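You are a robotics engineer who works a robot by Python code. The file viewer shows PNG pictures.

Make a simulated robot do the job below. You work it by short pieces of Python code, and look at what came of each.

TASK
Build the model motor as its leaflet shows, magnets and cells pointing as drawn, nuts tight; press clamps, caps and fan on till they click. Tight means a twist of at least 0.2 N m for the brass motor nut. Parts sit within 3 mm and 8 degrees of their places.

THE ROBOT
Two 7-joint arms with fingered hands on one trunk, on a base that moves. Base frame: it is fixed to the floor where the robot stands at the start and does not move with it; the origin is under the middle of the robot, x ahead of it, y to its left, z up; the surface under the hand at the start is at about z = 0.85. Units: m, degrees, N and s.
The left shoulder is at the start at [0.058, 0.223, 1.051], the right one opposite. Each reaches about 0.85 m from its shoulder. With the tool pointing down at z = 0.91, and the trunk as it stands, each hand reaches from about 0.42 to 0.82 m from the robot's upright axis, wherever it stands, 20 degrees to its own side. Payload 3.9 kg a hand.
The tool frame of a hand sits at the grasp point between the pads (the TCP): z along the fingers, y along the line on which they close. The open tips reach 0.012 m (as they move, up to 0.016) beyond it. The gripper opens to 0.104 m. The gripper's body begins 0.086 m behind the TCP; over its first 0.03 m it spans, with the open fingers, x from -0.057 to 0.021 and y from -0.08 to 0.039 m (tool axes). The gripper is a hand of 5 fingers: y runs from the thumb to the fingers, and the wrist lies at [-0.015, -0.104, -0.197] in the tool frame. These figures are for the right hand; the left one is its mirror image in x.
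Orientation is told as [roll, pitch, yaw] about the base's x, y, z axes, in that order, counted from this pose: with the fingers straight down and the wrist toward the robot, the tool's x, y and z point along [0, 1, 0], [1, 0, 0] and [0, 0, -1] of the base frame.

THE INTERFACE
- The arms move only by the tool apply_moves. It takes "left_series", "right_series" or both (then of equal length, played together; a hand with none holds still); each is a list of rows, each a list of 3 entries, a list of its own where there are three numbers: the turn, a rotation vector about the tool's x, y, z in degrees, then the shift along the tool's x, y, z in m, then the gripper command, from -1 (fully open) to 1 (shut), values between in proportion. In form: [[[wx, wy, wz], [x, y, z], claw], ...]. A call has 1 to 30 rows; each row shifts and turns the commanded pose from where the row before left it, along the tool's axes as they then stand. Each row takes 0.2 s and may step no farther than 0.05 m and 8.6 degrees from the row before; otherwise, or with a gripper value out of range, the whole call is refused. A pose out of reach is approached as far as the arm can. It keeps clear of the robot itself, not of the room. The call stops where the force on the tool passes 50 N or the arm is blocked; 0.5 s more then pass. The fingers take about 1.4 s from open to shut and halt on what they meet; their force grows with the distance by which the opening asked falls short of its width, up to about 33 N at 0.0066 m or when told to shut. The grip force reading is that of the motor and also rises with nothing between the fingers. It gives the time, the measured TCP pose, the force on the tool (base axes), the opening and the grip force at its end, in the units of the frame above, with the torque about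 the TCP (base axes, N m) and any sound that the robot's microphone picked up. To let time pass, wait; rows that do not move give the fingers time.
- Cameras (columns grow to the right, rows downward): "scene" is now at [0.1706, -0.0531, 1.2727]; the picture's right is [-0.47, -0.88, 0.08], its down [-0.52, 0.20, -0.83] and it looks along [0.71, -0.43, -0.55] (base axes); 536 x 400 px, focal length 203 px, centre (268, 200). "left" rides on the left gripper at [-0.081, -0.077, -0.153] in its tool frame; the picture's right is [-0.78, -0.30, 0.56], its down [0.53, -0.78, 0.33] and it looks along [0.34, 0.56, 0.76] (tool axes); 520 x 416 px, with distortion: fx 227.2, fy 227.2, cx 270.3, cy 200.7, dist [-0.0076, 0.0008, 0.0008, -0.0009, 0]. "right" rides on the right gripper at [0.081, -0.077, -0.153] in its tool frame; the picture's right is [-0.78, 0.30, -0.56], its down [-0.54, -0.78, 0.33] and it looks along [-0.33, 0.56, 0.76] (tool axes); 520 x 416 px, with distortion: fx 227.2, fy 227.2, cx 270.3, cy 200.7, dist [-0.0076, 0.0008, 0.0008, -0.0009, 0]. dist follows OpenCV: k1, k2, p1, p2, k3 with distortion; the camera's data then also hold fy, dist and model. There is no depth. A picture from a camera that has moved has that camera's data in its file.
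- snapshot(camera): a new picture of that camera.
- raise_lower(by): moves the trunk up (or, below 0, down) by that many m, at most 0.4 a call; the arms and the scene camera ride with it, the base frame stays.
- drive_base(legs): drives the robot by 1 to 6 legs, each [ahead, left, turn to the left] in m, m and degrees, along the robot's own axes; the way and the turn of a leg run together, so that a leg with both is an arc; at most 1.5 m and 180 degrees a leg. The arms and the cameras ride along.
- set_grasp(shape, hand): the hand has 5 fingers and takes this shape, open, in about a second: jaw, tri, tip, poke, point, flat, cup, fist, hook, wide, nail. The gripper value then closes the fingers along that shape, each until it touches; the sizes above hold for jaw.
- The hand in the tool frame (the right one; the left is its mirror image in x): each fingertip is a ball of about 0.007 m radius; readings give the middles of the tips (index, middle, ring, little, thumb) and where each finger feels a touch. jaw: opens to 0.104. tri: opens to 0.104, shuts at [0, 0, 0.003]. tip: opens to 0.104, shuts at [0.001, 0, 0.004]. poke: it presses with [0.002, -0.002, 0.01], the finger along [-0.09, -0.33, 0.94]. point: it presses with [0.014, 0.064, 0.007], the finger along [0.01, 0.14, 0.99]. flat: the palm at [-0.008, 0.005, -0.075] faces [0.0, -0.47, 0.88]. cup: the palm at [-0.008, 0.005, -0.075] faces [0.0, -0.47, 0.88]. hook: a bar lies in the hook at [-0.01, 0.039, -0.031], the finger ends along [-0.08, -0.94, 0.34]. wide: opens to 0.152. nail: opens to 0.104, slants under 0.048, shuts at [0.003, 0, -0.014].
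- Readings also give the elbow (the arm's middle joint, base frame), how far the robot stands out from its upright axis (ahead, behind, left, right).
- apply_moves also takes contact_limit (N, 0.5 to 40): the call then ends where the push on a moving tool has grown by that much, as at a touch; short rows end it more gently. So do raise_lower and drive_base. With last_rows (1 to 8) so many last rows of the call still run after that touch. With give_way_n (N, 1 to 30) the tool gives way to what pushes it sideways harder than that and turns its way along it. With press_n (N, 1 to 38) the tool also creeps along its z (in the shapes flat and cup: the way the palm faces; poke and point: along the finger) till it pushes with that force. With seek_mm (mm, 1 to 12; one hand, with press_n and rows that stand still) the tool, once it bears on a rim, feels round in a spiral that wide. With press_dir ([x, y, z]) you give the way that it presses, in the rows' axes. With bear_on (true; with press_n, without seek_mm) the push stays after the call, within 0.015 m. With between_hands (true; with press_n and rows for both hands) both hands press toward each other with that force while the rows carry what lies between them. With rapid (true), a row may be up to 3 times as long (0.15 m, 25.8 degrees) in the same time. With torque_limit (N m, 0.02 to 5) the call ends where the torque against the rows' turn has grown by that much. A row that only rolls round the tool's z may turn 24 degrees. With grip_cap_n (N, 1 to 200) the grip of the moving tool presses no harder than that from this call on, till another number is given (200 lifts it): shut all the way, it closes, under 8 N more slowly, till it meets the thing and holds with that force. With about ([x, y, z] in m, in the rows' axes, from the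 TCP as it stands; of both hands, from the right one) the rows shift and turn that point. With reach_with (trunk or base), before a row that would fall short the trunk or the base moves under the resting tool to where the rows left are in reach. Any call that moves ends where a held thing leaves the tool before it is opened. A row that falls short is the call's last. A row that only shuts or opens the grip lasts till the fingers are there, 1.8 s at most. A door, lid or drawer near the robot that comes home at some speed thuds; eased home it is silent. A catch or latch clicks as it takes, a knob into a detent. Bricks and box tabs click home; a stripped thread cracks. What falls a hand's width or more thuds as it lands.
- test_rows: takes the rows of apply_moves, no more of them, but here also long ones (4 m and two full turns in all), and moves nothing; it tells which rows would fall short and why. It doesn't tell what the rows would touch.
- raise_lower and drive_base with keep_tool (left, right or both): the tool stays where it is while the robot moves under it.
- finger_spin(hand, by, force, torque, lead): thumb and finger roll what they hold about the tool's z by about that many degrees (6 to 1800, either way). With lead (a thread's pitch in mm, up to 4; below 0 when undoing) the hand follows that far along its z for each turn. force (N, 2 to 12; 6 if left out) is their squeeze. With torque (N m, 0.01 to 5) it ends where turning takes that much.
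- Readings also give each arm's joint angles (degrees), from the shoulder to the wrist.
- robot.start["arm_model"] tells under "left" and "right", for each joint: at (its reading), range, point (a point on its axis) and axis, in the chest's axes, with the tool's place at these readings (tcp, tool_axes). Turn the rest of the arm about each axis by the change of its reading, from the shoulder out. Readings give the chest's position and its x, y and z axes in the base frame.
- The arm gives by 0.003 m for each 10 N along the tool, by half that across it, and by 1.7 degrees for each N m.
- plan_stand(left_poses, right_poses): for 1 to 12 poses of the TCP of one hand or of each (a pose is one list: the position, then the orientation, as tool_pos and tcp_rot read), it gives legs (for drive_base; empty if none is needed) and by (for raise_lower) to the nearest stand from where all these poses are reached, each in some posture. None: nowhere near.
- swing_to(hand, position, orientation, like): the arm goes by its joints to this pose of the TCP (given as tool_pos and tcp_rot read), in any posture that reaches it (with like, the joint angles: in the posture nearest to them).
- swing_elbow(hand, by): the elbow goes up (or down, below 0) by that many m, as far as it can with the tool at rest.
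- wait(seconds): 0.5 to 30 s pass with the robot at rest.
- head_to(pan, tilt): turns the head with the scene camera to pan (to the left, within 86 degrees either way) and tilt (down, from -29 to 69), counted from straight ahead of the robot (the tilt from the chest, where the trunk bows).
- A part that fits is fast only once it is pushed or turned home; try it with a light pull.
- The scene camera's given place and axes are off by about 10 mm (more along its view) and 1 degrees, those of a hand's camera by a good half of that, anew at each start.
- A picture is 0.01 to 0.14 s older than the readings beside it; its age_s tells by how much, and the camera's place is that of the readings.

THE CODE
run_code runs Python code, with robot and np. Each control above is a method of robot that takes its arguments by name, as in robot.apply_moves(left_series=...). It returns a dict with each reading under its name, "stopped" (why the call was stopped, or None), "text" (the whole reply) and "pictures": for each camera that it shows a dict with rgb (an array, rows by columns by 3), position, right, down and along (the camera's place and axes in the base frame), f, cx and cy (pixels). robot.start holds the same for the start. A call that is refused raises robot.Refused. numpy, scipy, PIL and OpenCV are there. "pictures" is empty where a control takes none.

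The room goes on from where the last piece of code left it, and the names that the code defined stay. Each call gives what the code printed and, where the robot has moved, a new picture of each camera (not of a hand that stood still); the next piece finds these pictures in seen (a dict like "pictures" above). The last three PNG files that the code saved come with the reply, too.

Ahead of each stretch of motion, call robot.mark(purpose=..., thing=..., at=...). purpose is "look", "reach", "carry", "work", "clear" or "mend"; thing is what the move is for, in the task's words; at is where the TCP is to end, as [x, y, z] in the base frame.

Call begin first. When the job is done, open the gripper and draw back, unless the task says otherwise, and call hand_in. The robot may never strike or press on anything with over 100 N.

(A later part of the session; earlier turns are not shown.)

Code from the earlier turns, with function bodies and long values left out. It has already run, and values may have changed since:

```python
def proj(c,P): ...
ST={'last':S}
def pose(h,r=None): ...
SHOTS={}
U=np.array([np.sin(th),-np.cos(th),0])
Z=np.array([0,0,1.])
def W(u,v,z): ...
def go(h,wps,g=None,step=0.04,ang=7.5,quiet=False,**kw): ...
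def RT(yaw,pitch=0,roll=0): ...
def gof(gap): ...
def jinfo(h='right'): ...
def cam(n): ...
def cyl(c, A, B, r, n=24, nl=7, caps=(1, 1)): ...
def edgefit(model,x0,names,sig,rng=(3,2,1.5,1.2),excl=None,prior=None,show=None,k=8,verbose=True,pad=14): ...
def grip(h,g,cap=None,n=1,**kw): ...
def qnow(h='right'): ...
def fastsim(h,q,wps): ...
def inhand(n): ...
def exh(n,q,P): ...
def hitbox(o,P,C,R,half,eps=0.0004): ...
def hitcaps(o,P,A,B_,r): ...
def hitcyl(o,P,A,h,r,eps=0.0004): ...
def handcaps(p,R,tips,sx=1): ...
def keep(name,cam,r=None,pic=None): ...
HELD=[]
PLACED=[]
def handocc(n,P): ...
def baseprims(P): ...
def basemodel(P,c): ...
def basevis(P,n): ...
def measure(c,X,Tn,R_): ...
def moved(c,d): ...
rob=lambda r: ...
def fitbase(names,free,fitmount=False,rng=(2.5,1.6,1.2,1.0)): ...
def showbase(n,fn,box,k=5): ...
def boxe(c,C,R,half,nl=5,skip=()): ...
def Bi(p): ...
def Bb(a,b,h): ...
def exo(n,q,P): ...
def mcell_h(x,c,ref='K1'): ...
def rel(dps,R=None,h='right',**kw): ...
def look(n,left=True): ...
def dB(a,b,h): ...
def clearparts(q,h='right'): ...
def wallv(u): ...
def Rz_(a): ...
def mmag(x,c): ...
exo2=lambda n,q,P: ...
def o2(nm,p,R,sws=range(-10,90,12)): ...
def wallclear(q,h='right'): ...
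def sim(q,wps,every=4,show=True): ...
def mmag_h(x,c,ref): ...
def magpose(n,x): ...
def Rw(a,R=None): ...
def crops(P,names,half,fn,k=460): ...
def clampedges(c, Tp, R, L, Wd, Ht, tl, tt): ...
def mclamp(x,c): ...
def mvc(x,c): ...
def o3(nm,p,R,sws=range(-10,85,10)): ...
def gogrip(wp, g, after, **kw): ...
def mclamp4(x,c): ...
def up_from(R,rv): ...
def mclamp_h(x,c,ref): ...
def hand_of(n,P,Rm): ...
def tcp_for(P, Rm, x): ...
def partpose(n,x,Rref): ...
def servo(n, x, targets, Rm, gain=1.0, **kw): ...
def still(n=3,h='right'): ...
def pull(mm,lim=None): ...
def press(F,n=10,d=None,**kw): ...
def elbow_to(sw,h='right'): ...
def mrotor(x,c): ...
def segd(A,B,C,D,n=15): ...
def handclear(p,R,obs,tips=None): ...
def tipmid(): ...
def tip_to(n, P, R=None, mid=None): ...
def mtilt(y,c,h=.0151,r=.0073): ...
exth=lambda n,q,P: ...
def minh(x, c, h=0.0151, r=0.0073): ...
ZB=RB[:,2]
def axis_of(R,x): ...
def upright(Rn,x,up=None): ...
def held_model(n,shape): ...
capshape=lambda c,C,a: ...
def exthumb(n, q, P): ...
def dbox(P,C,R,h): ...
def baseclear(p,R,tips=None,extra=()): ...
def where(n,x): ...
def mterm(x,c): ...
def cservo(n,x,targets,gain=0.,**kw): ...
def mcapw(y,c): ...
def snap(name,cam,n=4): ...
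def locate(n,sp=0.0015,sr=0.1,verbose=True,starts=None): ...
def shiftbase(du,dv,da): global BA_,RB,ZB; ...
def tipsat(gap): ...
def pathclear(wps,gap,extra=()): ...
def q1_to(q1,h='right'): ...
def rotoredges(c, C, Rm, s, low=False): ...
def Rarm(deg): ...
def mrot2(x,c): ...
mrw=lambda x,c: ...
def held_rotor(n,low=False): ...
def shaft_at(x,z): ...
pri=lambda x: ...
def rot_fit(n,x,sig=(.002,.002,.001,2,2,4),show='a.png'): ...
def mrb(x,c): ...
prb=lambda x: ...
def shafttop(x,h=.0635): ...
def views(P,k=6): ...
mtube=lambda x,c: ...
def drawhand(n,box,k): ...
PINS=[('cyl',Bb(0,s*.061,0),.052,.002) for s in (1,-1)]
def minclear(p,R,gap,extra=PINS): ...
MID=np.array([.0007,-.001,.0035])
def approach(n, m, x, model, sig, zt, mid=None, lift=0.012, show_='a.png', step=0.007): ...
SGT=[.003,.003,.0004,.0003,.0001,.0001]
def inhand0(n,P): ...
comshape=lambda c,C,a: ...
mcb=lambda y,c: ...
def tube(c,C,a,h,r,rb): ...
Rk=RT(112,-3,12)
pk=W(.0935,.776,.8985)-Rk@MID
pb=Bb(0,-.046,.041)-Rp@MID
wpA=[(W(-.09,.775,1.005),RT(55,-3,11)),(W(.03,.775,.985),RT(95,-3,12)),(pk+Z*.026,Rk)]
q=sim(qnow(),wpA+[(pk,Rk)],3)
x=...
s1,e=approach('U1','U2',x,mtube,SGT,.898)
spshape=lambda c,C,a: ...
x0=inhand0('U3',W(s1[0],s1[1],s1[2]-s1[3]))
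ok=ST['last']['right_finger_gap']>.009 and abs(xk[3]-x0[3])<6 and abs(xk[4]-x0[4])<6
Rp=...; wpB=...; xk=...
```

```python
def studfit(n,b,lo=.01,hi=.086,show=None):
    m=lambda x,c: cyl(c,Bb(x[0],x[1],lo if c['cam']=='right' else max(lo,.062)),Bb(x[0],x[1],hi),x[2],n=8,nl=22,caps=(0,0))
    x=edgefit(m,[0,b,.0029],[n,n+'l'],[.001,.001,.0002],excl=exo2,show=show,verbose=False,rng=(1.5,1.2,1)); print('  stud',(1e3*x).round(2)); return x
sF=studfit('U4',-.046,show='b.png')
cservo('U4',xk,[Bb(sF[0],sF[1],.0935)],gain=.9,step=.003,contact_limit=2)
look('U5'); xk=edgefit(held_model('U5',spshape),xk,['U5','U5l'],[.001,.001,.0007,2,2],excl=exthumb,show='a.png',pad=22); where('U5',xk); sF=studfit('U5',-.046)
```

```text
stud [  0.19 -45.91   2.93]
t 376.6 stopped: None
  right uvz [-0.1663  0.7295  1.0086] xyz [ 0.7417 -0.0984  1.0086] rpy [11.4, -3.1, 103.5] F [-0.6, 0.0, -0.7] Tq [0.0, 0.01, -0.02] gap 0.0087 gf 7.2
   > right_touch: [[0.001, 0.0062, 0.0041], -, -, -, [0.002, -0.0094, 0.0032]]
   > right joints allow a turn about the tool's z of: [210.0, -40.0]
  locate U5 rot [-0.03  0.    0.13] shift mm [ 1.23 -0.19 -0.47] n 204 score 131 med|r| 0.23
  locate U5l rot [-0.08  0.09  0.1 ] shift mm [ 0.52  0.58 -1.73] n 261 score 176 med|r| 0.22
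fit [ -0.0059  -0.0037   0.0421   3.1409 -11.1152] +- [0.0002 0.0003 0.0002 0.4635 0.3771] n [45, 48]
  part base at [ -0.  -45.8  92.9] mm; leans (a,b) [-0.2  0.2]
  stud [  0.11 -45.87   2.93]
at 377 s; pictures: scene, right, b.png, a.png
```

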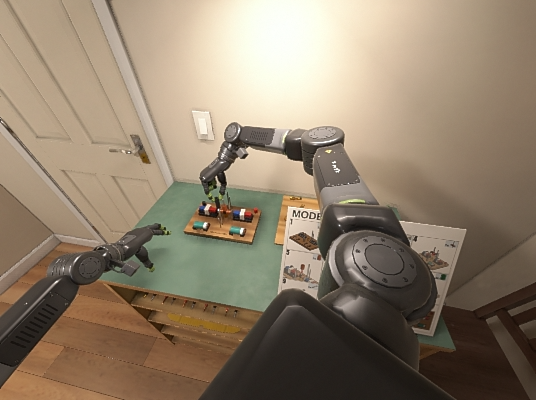

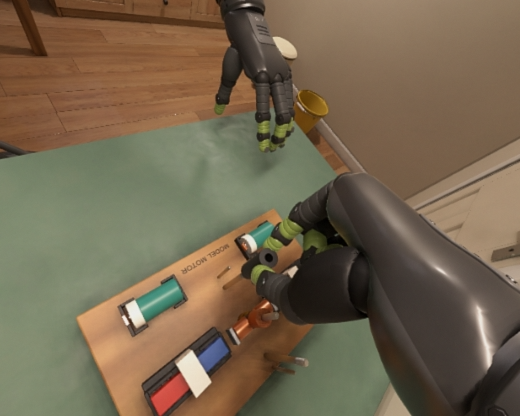

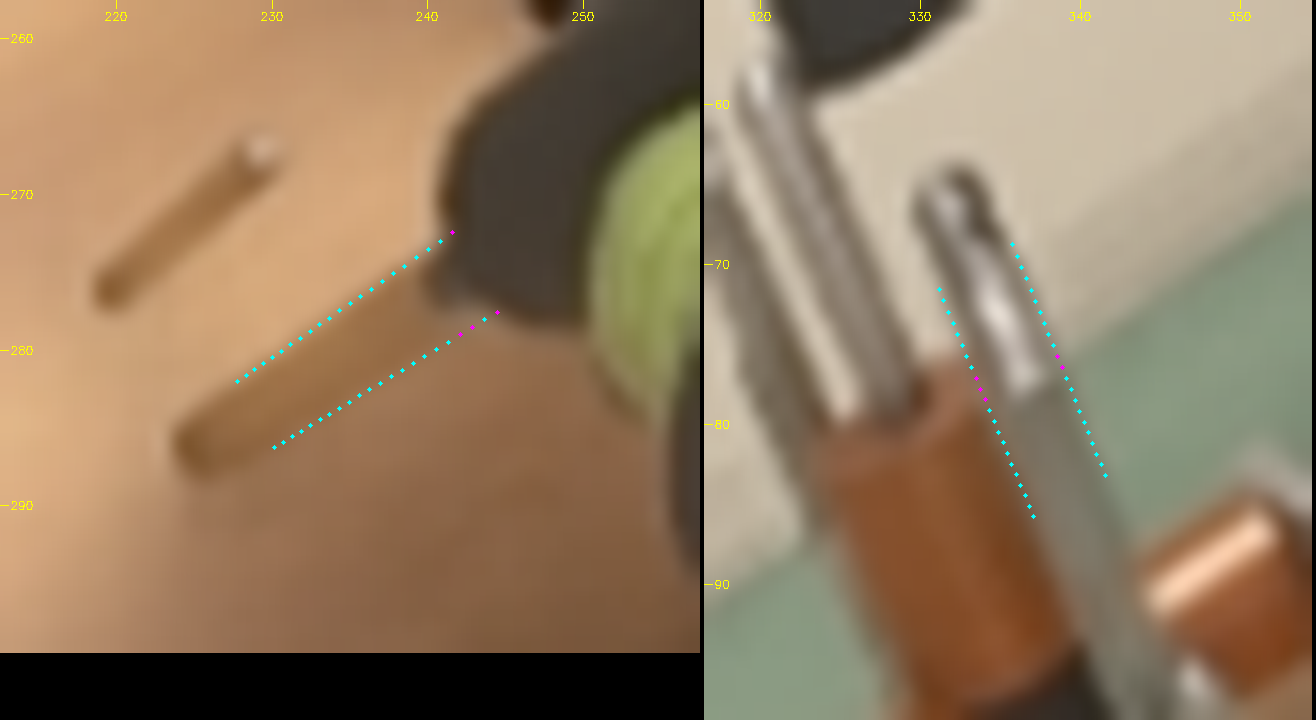

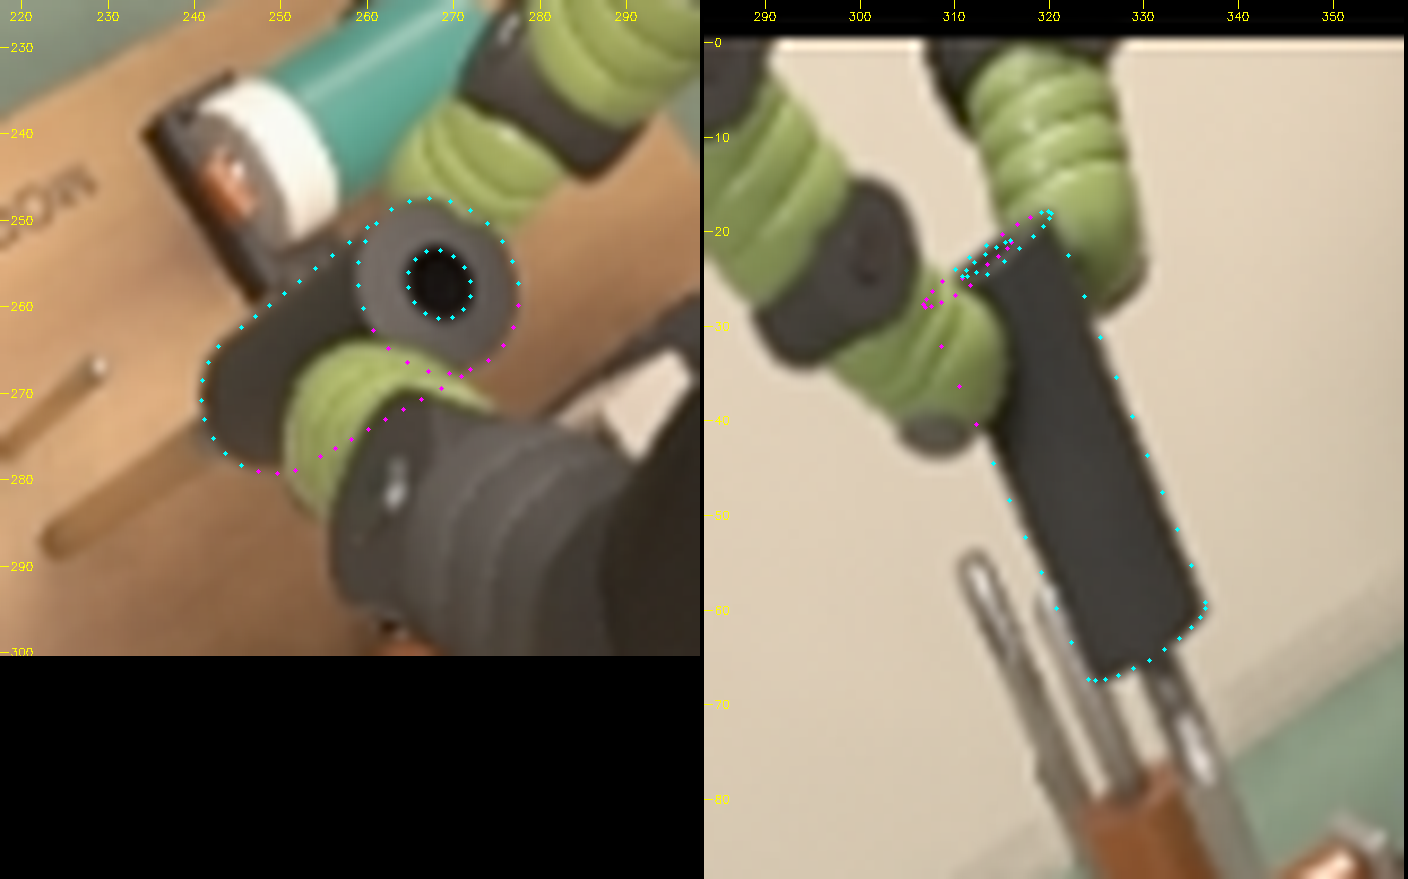

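```python
r=rel([-Z*.011],step=.002,contact_limit=2.5)
if not r['stopped']: r=rel([-Z*.062],step=.005,contact_limit=4)
look('U6'); xk=edgefit(held_model('U6',spshape),xk,['U6','U6l'],[.001,.001,.001,2,2],excl=exthumb,show='a.png',pad=30); where('U6',xk); c=cam('U6'); print(baseclear(c['p'],c['R'],tipsat(.024),PINS)); jinfo()
```

```text
t 378.4 stopped: None
  right uvz [-0.164   0.7296  0.9999] xyz [ 0.741  -0.1006  0.9999] rpy [11.4, -3.1, 103.5] F [0.2, 0.4, -0.1] Tq [0.04, -0.01, -0.01] gap 0.008 gf 7.4
   > right_touch: [[0.0011, 0.0059, 0.0046], -, -, -, [0.001, -0.0085, 0.0041]]
   > right joints allow a turn about the tool's z of: [210.0, -30.0]
t 381.8 stopped: None
  right uvz [-0.1638  0.7296  0.9356] xyz [ 0.7409 -0.1008  0.9356] rpy [11.4, -3.1, 103.5] F [-2.9, 0.2, 1.1] Tq [0.01, 0.05, -0.01] gap 0.0086 gf 7.5
   > right_touch: [[0.0003, 0.0061, 0.0043], -, -, -, [0.0012, -0.0087, 0.0031]]
   > right joints allow a turn about the tool's z of: [200.0, -30.0]
  locate U6 rot [-0.06 -0.02  0.15] shift mm [-1.4   0.    0.15] n 175 score 113 med|r| 0.25
  locate U6l rot [-0.07  0.07  0.08] shift mm [ 0.4   0.6  -1.73] n 237 score 160 med|r| 0.23
fit [ -0.0062  -0.0036   0.0423   2.9941 -11.5749] +- [0.0002 0.0002 0.0002 0.4262 0.3521] n [46, 53]
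  part base at [ -0.3 -45.2  20.2] mm; leans (a,b) [ 0.2 -0.1]
{8: (np.float64(23.7), 12), 9: (np.float64(8.6), 14), 10: (np.float64(14.2), 13), 12: (np.float64(8.5), 0), 'studF': (np.float64(4.5), 4)}
  joints [78.9, 54.4, -99.1, 53.0, 139.9, -67.6, -75.6] sw 76 clear 49 tips [[0.0009, 0.0113, 0.0042], [-0.0087, -0.0018, -0.0591], [-0.0255, -0.0039, -0.0664], [-0.037, -0.0048, -0.0695], [0.0012, -0.014, 0.0028]] trunk [-0.374, 0.018]
at 382 s; pictures: scene, right, a.png
```

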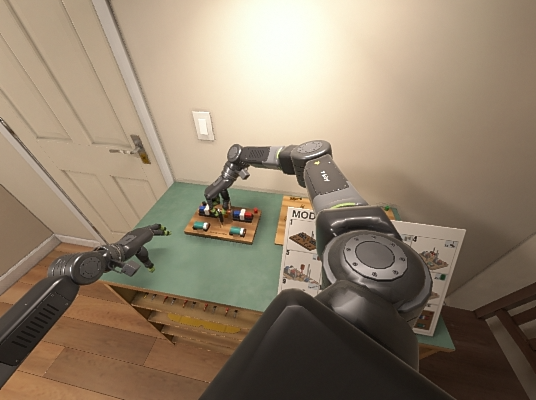

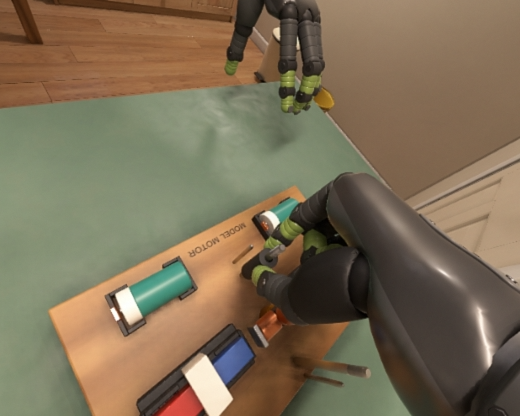

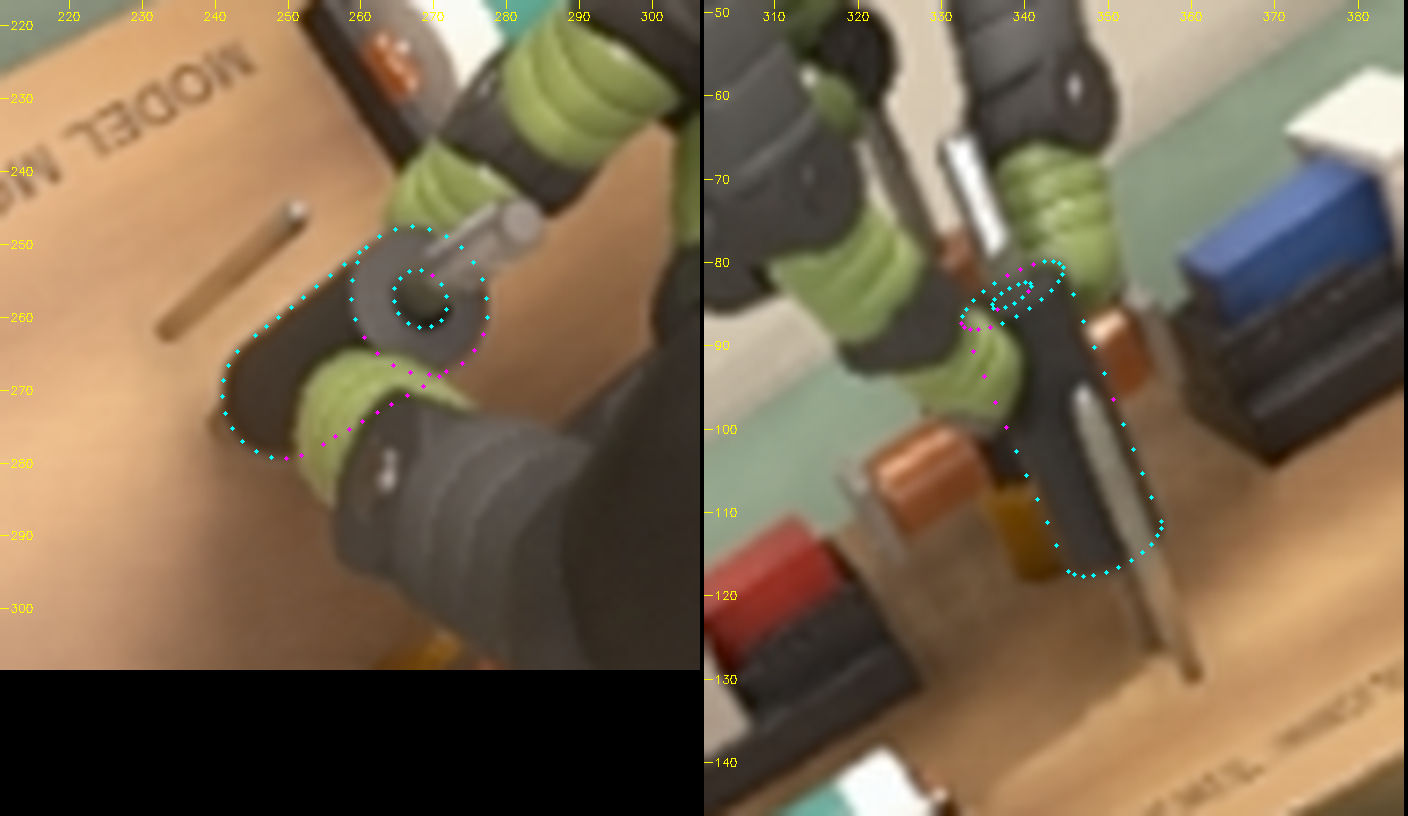

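```python
r=rel([np.array([-.0012,0,-.005]),np.array([-.0015,0,-.018])],step=.005,contact_limit=3.5)
robot.mark(purpose='clear',thing='black spacer',at=Bb(0,-.046,.125).tolist())
HELD[:]=[]; grip('right',gof(.023)); snap('U7','right'); rel([Z*.02,Z*.085],step=.018); jinfo()
look('U8')
msb=lambda y,c: spshape(c,Bb(*y[:3]),ZB)
y=edgefit(msb,[0,-.046,0.],['U8','U8l'],[.001,.001,.002],excl=exo,show='a.png',pad=25)
```

```text
t 383.3 stopped: None
  right uvz [-0.1644  0.7285  0.919 ] xyz [ 0.7401 -0.0998  0.919 ] rpy [11.4, -3.1, 103.5] F [0.7, -0.7, -0.3] Tq [0.0, -0.01, 0.04] gap 0.0086 gf 7.1
   > right_touch: [[0.0013, 0.0065, 0.0037], -, -, -, [0.0004, -0.009, 0.0026]]
   > right joints allow a turn about the tool's z of: [50.0, -20.0]
t 384.9 stopped: None
  right uvz [-0.1644  0.7288  0.919 ] xyz [ 0.7404 -0.1     0.919 ] rpy [11.4, -3.1, 103.5] F [0.2, -0.8, -0.8] Tq [0.02, 0.04, -0.02] gap 0.023 gf 0.1
   > left_mean force: [-0.26, 0.2, -0.07]
   > right_mean force: [-0.11, 0.13, -0.02]
   > right joints allow a turn about the tool's z of: [50.0, -20.0]
  tips [[0.0001, 0.0196, 0.0042], [-0.0081, -0.0034, -0.0488], [-0.0245, -0.0054, -0.0565], [-0.0357, -0.0082, -0.0641], [0.0007, -0.0197, 0.003]]
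t 386.7 stopped: None
  right uvz [-0.1635  0.7294  1.0031] xyz [ 0.7406 -0.101   1.0031] rpy [11.4, -3.1, 103.5] F [0.0, -0.2, -0.3] Tq [0.02, 0.01, 0.02] gap 0.0229 gf 0.0
   > right joints allow a turn about the tool's z of: [210.0, -40.0]
  joints [87.1, 58.1, -99.1, 59.3, 136.6, -71.3, -68.0] sw 80 clear 75 tips [[0.0001, 0.0196, 0.0042], [-0.0075, -0.0025, -0.0469], [-0.0245, -0.0071, -0.0553], [-0.0359, -0.0077, -0.0626], [0.0007, -0.0197, 0.003]] trunk [-0.374, 0.018]
  locate U8 rot [-0.05 -0.02  0.13] shift mm [-0.9  -0.3  -0.67] n 188 score 119 med|r| 0.29
  locate U8l rot [-0.07  0.09  0.1 ] shift mm [ 0.47  0.63 -1.62] n 257 score 175 med|r| 0.23
fit [-0.0001 -0.0453  0.0003] +- [0.0001 0.0001 0.0002] n [67, 63]
at 387 s; pictures: scene, right, a.png
```

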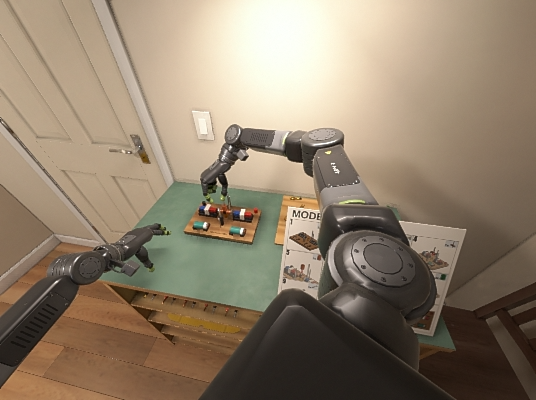

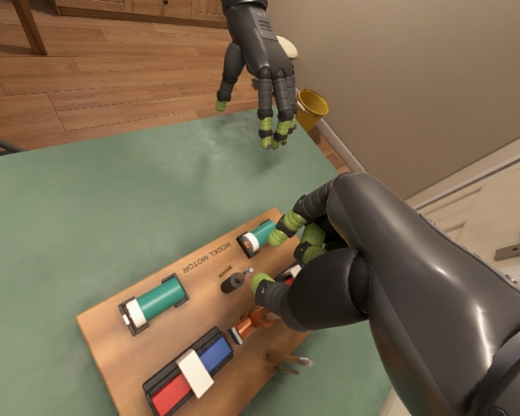

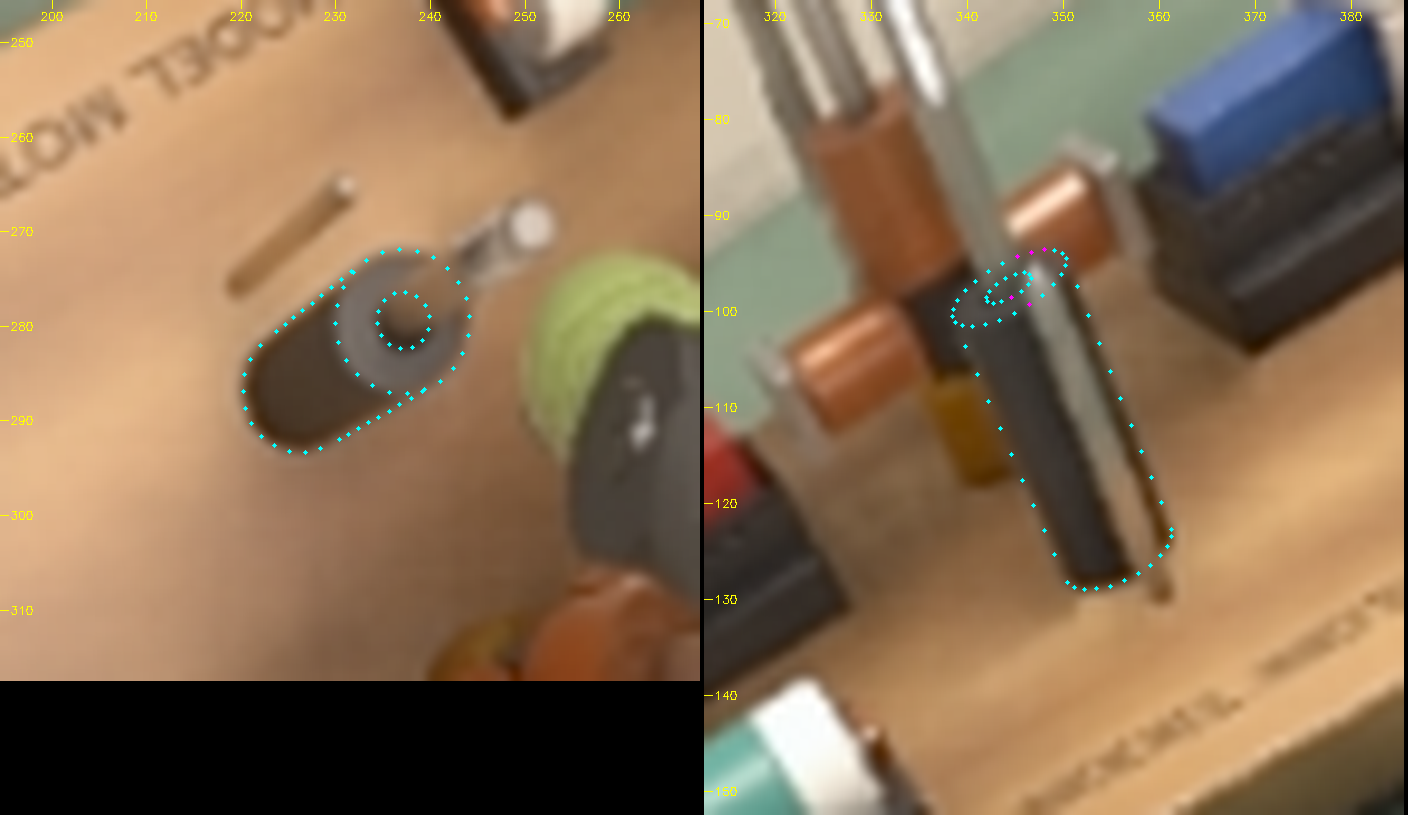

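```python
PLACED.append(('cyl',Bb(0,-.046,0),.0453,.008))
Rk=RT(102,-3,12); pk=W(.143,.7765,.898)-Rk@MID; Rp=RT(85,-3,12); pb=Bb(0,.046,.041)-Rp@MID
wpA=[(W(-.07,.74,1.0),RT(118,-3,12)),(W(.08,.77,.97),RT(106,-3,12)),(pk+Z*.026,Rk)]
q=sim(qnow(),wpA+[(pk,Rk)],30)
wpB=[(pk+Z*.05,Rk),(W(0.02,.80,1.01),RT(92,-3,12)),(pb+Z*.115+U*.025,Rp),(pb+Z*.1,Rp),(pb,Rp)]
sim(q,wpB,30)
robot.mark(purpose='reach',thing='black spacer',at=pk.tolist())
go('right',wpA,g=gof(.028)); jinfo()
snap('V1','right'); x=edgefit(mtube,[.143,.7765,.904,.0455,.008,.0032],['V1'],[.003,.003,.0004,.0005,.0002,.0002],excl=exo,rng=(4,3,2,1.5,1.2))
s2,e=approach('V1','V2',x,mtube,SGT,.898)
```

```text
[0.142 0.778 0.901] yaw  102 [  79   97 -116   74  153  -59  -91] sw 58 leaf 70 wall 93
   err 0.0000 min leaf 70 wall 93 margin 11 end [  79   97 -116   74  153  -59  -91] sw 58
   [-0.165  0.821  0.917] yaw   85 [ 72  59 -93  50 135 -47 -50] sw 77 leaf 37 wall 79
   err 0.0001 min leaf 37 wall 79 margin 15 end [ 72  59 -93  50 135 -47 -50] sw 77
t 389.4 stopped: None
  right uvz [0.1435 0.7776 0.9279] xyz [ 0.6788 -0.4055  0.9279] rpy [11.7, -3.2, 81.7] F [0.5, 1.4, 0.4] Tq [-0.03, 0.0, 0.01] gap 0.0261 gf 0.1
   > right joints allow a turn about the tool's z of: [50.0, -110.0]
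  joints [81.8, 100.2, -112.1, 77.8, 146.5, -61.2, -85.0] sw 64 clear 74 tips [[-0.0001, 0.0198, 0.0043], [-0.0075, -0.0025, -0.0469], [-0.0245, -0.0071, -0.0553], [-0.0359, -0.0077, -0.0626], [0.0003, -0.0221, 0.0035]] trunk [-0.374, 0.018]
fit [0.1423 0.7775 0.904  0.0455 0.0079 0.003 ] +- [0.0004 0.0002 0.0008 0.0007 0.0001 0.0001] n [51]
t 391.0 stopped: None
  right uvz [0.1402 0.7794 0.9004] xyz [ 0.6816 -0.4031  0.9004] rpy [11.7, -3.2, 81.7] F [0.1, -0.3, 0.2] Tq [-0.01, 0.0, -0.01] gap 0.0261 gf 0.1
   > right joints allow a turn about the tool's z of: [40.0, -100.0]
fit [0.1426 0.7786 0.904  0.0454 0.0079 0.0031] +- [0.0004 0.0002 0.0008 0.0005 0.0001 0.0001] n [57]
part in tool [ 0.7 -2.3  2.5] tips [ 0.1 -1.2  3.9]
at 391 s; pictures: scene, right, a.png
```

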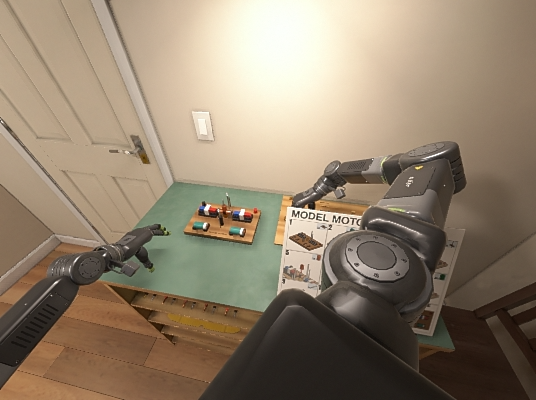

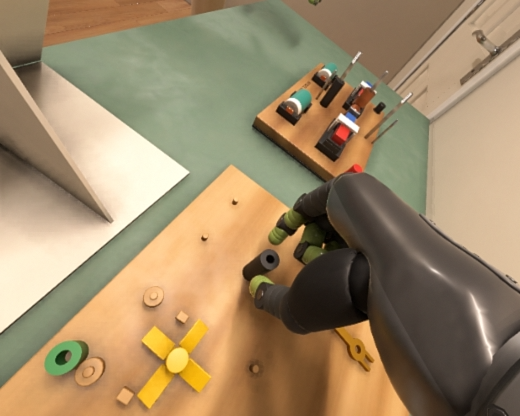

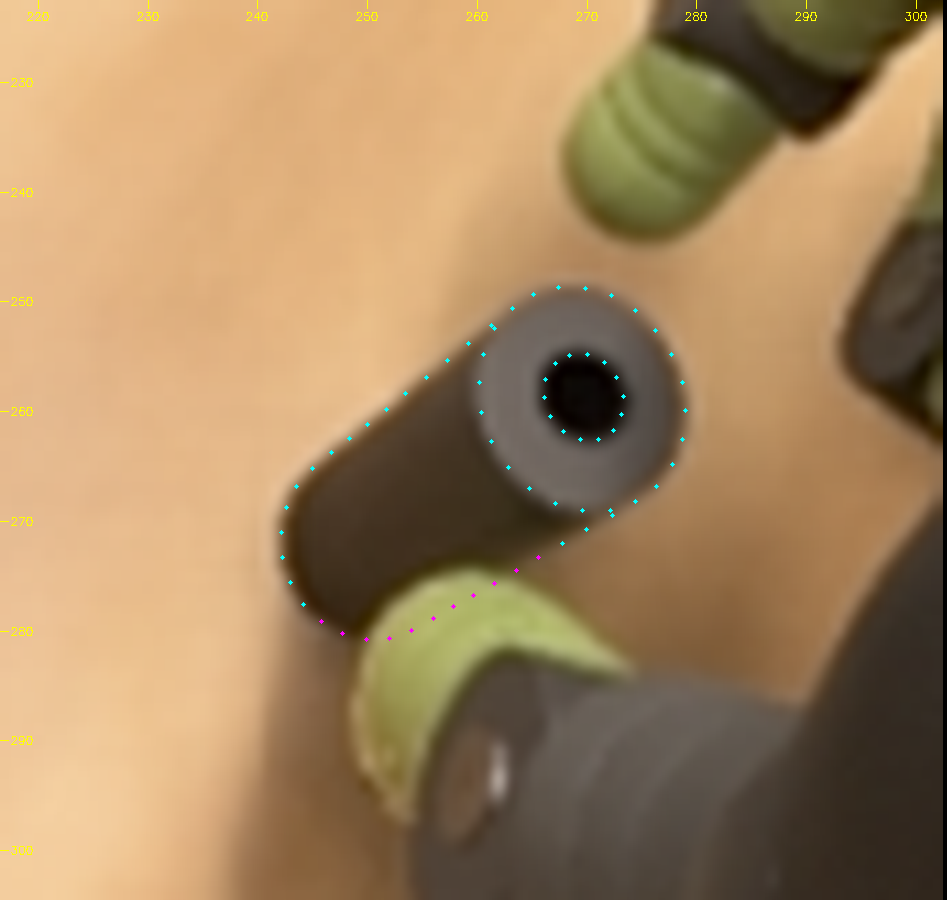

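```python
p,R=pose('right'); go('right',[(p+R@np.array([0,-.0008,0]),R)],g=1,grip_cap_n=7); grip('right',1); snap('V3','right')
x0=inhand0('V3',W(s2[0],s2[1],s2[2]-s2[3])); xk=edgefit(held_model('V3',spshape),x0,['V3'],[.002,.002,.0005,3,3],excl=exthumb); print(x0)
ok=ST['last']['right_finger_gap']>.007 and abs(xk[3]-x0[3])<6 and abs(xk[4]-x0[4])<6
if ok:
    robot.mark(purpose='carry',thing='black spacer',at=pb.tolist())
    HELD[:]=[(xk[:3],xk[:3]+axis_of(np.eye(3),xk)*.045,.0085)]
    p,R=pose('right'); Rp=upright(RT(85,-3,12),xk); ph=Bb(0,.046,.102)-Rp@xk[:3]
    wpB=[(p+Z*.012,R),(p+Z*.05,R),(W(0.02,.80,1.01),RT(92,-3,12)),(ph+Z*.012+U*.02,Rp)]
    go('right',wpB,step=.035); go('right',[(ph+Z*.004,Rp),(ph,Rp)],step=.008); jinfo()
    look('V4'); xk=edgefit(held_model('V4',spshape),xk,['V4','V4l'],[.002,.002,.0015,4,4],excl=exthumb,show='a.png',pad=22); where('V4',xk); sB=studfit('V4',.046,show='b.png')
```

```text
t 392.2 stopped: None
  right uvz [0.141  0.7779 0.9001] xyz [ 0.68   -0.4033  0.9001] rpy [11.7, -3.2, 81.7] F [-0.4, -0.1, 0.4] Tq [-0.02, -0.01, 0.01] gap 0.0115 gf 7.1
   > right_touch: [[0.0, 0.0078, 0.003], -, -, -, [0.0018, -0.0069, 0.0043]]
   > right joints allow a turn about the tool's z of: [50.0, -100.0]
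t 392.9 stopped: None
  right uvz [0.1408 0.7779 0.9002] xyz [ 0.68   -0.4031  0.9002] rpy [11.7, -3.2, 81.7] F [-0.4, 0.3, 0.5] Tq [0.03, -0.01, 0.03] gap 0.0111 gf 7.3
   > left_mean force: [-0.02, 0.24, -0.22]
   > right_mean force: [0.07, -0.28, 0.01]
   > right_touch: [[-0.0005, 0.0075, 0.0025], -, -, -, [0.0004, -0.0069, 0.0036]]
   > right joints allow a turn about the tool's z of: [50.0, -100.0]
  tips [[0.0005, 0.0128, 0.0032], [-0.0075, -0.0035, -0.056], [-0.0251, -0.0059, -0.0639], [-0.0361, -0.0073, -0.0685], [0.0, -0.0117, 0.0022]]
fit [-0.008  -0.0029  0.0405 -0.9402 -9.8302] +- [0.0005 0.0004 0.001  0.6078 0.5723] n [28]
[ -0.0087  -0.0043   0.0405   3.2    -11.6815]
t 395.9 stopped: None
  right uvz [-0.1481  0.8198  1.0269] xyz [ 0.82   -0.1469  1.0269] rpy [10.1, 1.1, 64.3] F [0.3, -1.0, -0.6] Tq [0.01, -0.01, 0.02] gap 0.0111 gf 6.1
   > right_touch: [[0.0007, 0.0081, 0.003], -, -, -, [0.0016, -0.0071, 0.0028]]
   > right joints allow a turn about the tool's z of: [150.0, -40.0]
t 397.1 stopped: None
  right uvz [-0.1684  0.8197  1.0166] xyz [ 0.827  -0.1279  1.0166] rpy [9.6, 1.1, 64.4] F [-0.4, -0.5, 0.3] Tq [0.01, -0.01, 0.04] gap 0.0111 gf 7.2
   > right_touch: [[-0.0004, 0.0083, 0.0028], -, -, -, [0.0008, -0.007, 0.0033]]
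   > right joints allow a turn about the tool's z of: [140.0, -30.0]
  joints [89.5, 63.1, -98.2, 60.5, 121.0, -54.5, -32.1] sw 82 clear 81 tips [[0.0005, 0.0128, 0.0032], [-0.0081, -0.003, -0.0594], [-0.0249, -0.0055, -0.0647], [-0.0368, -0.0053, -0.0698], [0.0, -0.0117, 0.0022]] trunk [-0.374, 0.018]
  locate V4 rot [ 0.01 -0.01  0.18] shift mm [-0.28 -0.49 -0.88] n 263 score 178 med|r| 0.25
  locate V4l rot [-0.04  0.07  0.09] shift mm [ 0.48  0.45 -1.6 ] n 257 score 177 med|r| 0.24
fit [-0.0062 -0.0025  0.0386  1.0254 -5.9596] +- [0.0004 0.0003 0.0002 0.6768 0.6772] n [25, 53]
  part base at [ -1.6  44.9 104. ] mm; leans (a,b) [-1.7  3.8]
  stud [ 0.08 45.8   2.72]
at 397 s; pictures: scene, right, a.png, b.png
```

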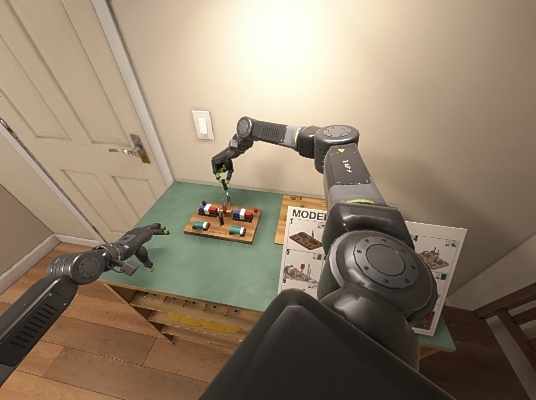

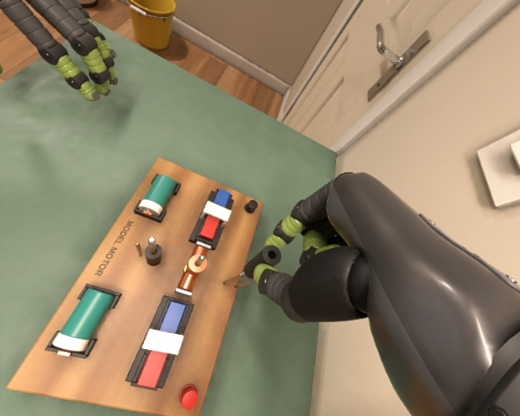

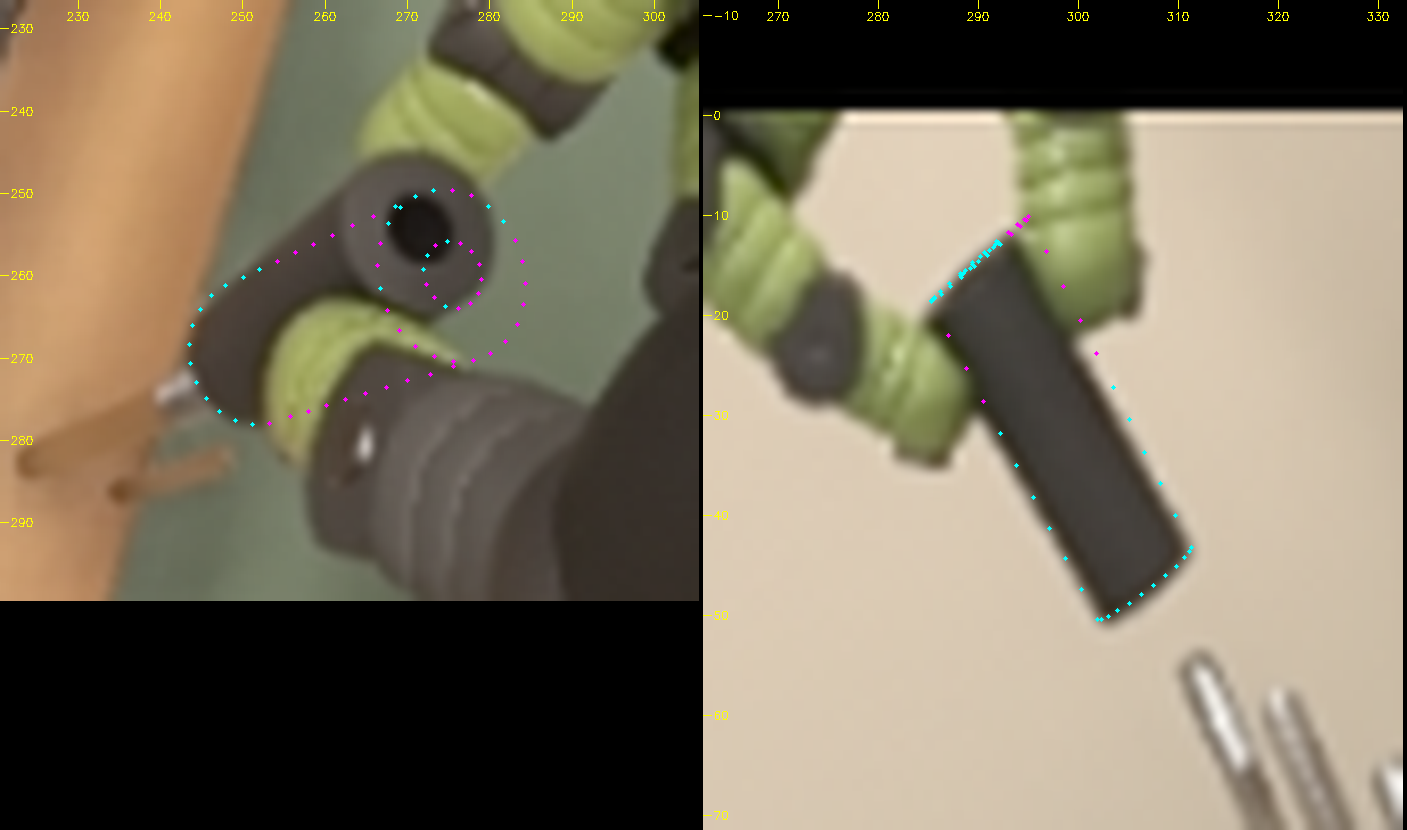

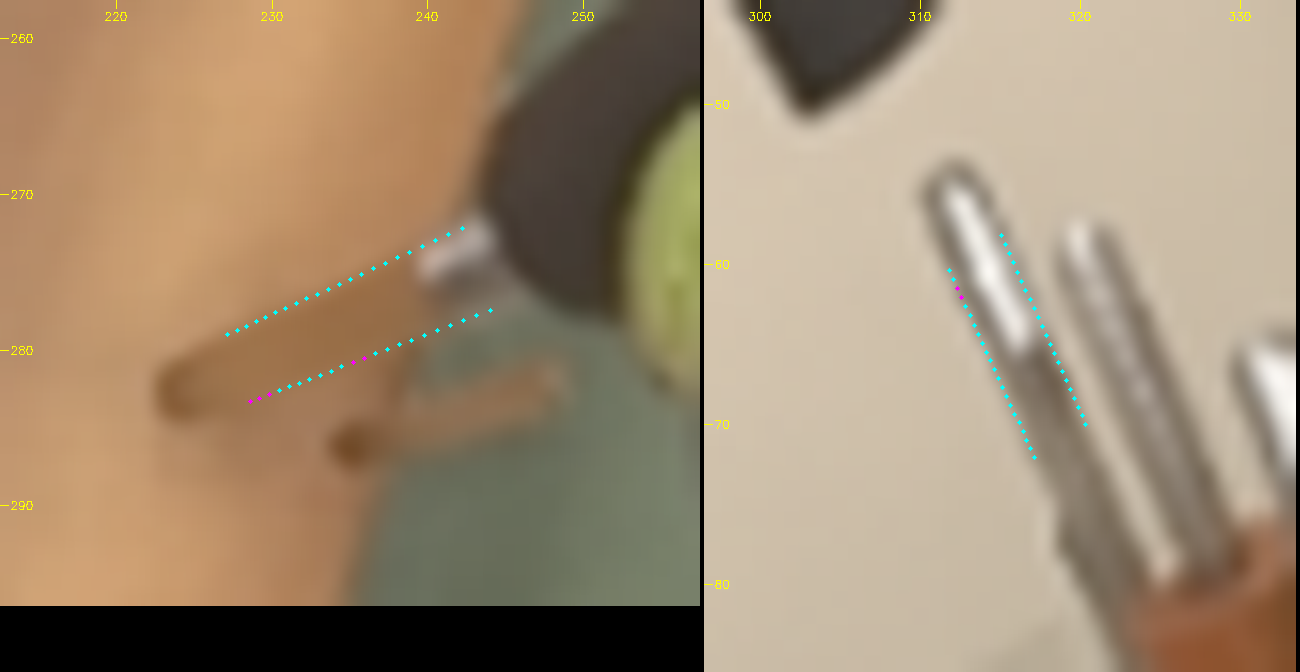

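```python
def fitscore(model,x,names,excl):
    sc=0
    for n in names:
        c=cam(n); P,Tn,vis=model(x,c); q=proj(c,P); vis=vis&~excl(n,q,P)&(q>2).all(1)&(q[:,0]<517)&(q[:,1]<413)
        if vis.sum()==0: continue
        ok,e,nr,w=measure(c,P[vis],Tn[vis],1.0); r=((q[vis]-e)*nr).sum(1); sc+=(w*ok*np.exp(-.5*(r/.4)**2)).sum()
    return sc
def heldfit(n,shape,xk,names=None,show='a.png',pad=22,L=None,tilts=((0,0),(3,0),(-3,0),(0,3),(0,-3))):
    names=names or [n,n+'l']; m=held_model(n,shape); t=np.array(SHOTS[n]['tips']); mid=(t[0]+t[4])/2; L=(xk[2]-mid[2]) if L is None else L; best=None
    starts=[np.array(xk,float)]
    for a,b in tilts:
        x=np.array(xk,float); x[3]+=a; x[4]+=b; u=axis_of(np.eye(3),x); x[:3]=mid+u*L/u[2]; starts.append(x)
    for s in starts:
        x=edgefit(m,s,names,[.002,.002,.0015,4,4],excl=exthumb,verbose=False); sc=fitscore(m,x,names,exthumb)
        if best is None or sc>best[0]: best=(sc,x)
    x=edgefit(m,best[1],names,[.002,.002,.0015,4,4],excl=exthumb,rng=(1.2,1),show=show,pad=pad); print('  score %.0f'%best[0]); where(n,x); return x
xk=heldfit('V4',spshape,x0)
```

```text
fit [ -0.0065  -0.0029   0.0383   4.497  -12.0987] +- [0.0003 0.0002 0.0002 0.3704 0.3846] n [51, 57]
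  score 80
  part base at [ -1.2  45.3 104.2] mm; leans (a,b) [-5.8 -1.9]
at 397 s; pictures: a.png
```

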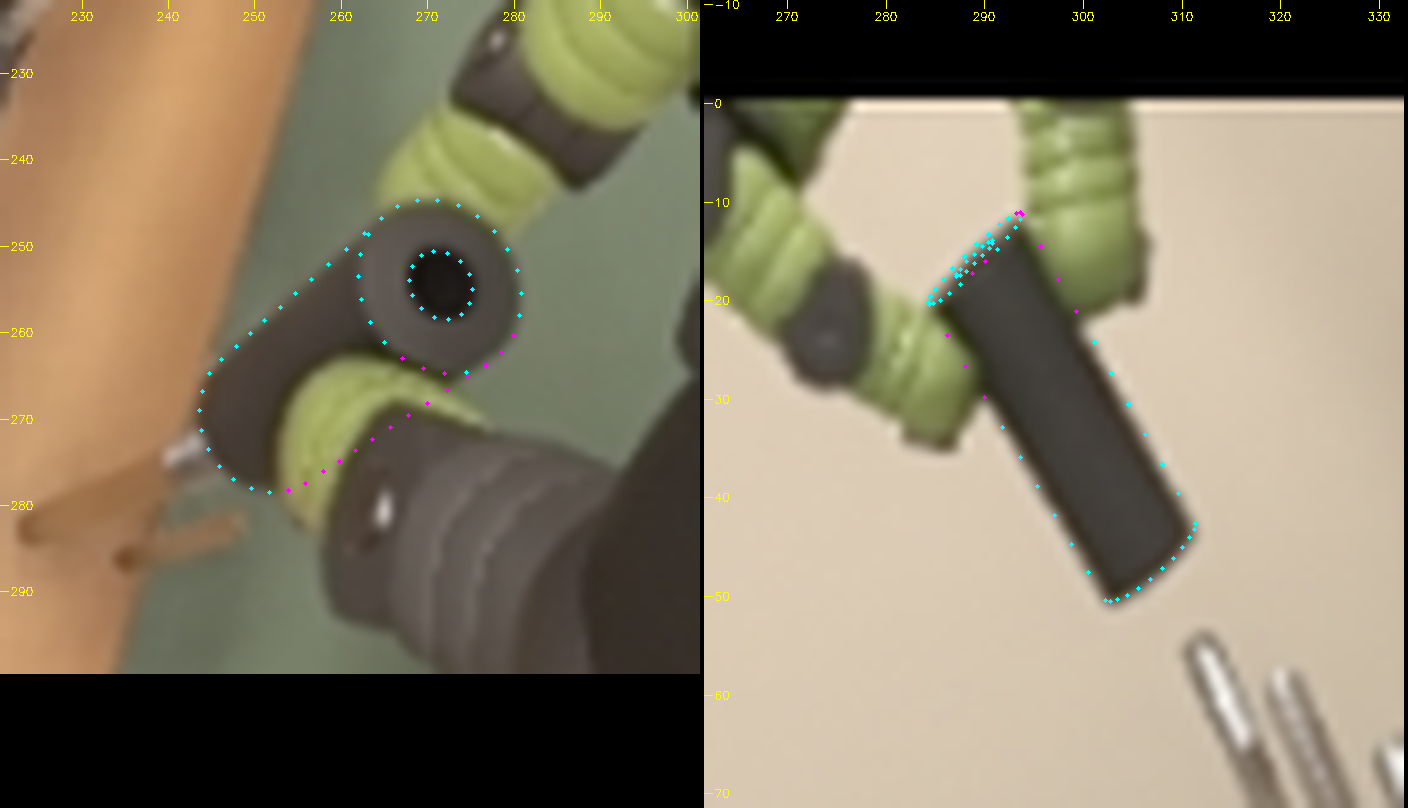

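```python
cservo('V4',xk,[Bb(sB[0],sB[1],.0945)],gain=1.,step=.003,ang=2,contact_limit=2)
look('V5'); xk=heldfit('V5',spshape,xk,tilts=((0,0),)); sB=studfit('V5',.046)
```

```text
t 398.8 stopped: None
  right uvz [-0.1606  0.8212  1.0061] xyz [ 0.8257 -0.1357  1.0061] rpy [12.0, -4.4, 64.8] F [0.2, 0.2, -0.2] Tq [-0.02, 0.01, 0.04] gap 0.0106 gf 6.7
   > right_touch: [[-0.0002, 0.0085, 0.0031], -, -, -, [0.0005, -0.008, 0.003]]
   > right joints allow a turn about the tool's z of: [150.0, -30.0]
  locate V5 rot [ 0.04 -0.07  0.19] shift mm [-2.71  0.3  -0.72] n 249 score 169 med|r| 0.25
  locate V5l rot [-0.05  0.06  0.09] shift mm [ 0.51  0.53 -1.57] n 249 score 174 med|r| 0.22
fit [ -0.0071  -0.0024   0.038    3.813  -12.6843] +- [0.0002 0.0002 0.0002 0.3749 0.3643] n [50, 58]
  score 79
  part base at [-0.1 47.  93.9] mm; leans (a,b) [ 0.6 -0.8]
  stud [ 0.27 46.03  2.8 ]
at 399 s; pictures: scene, right, a.png
```

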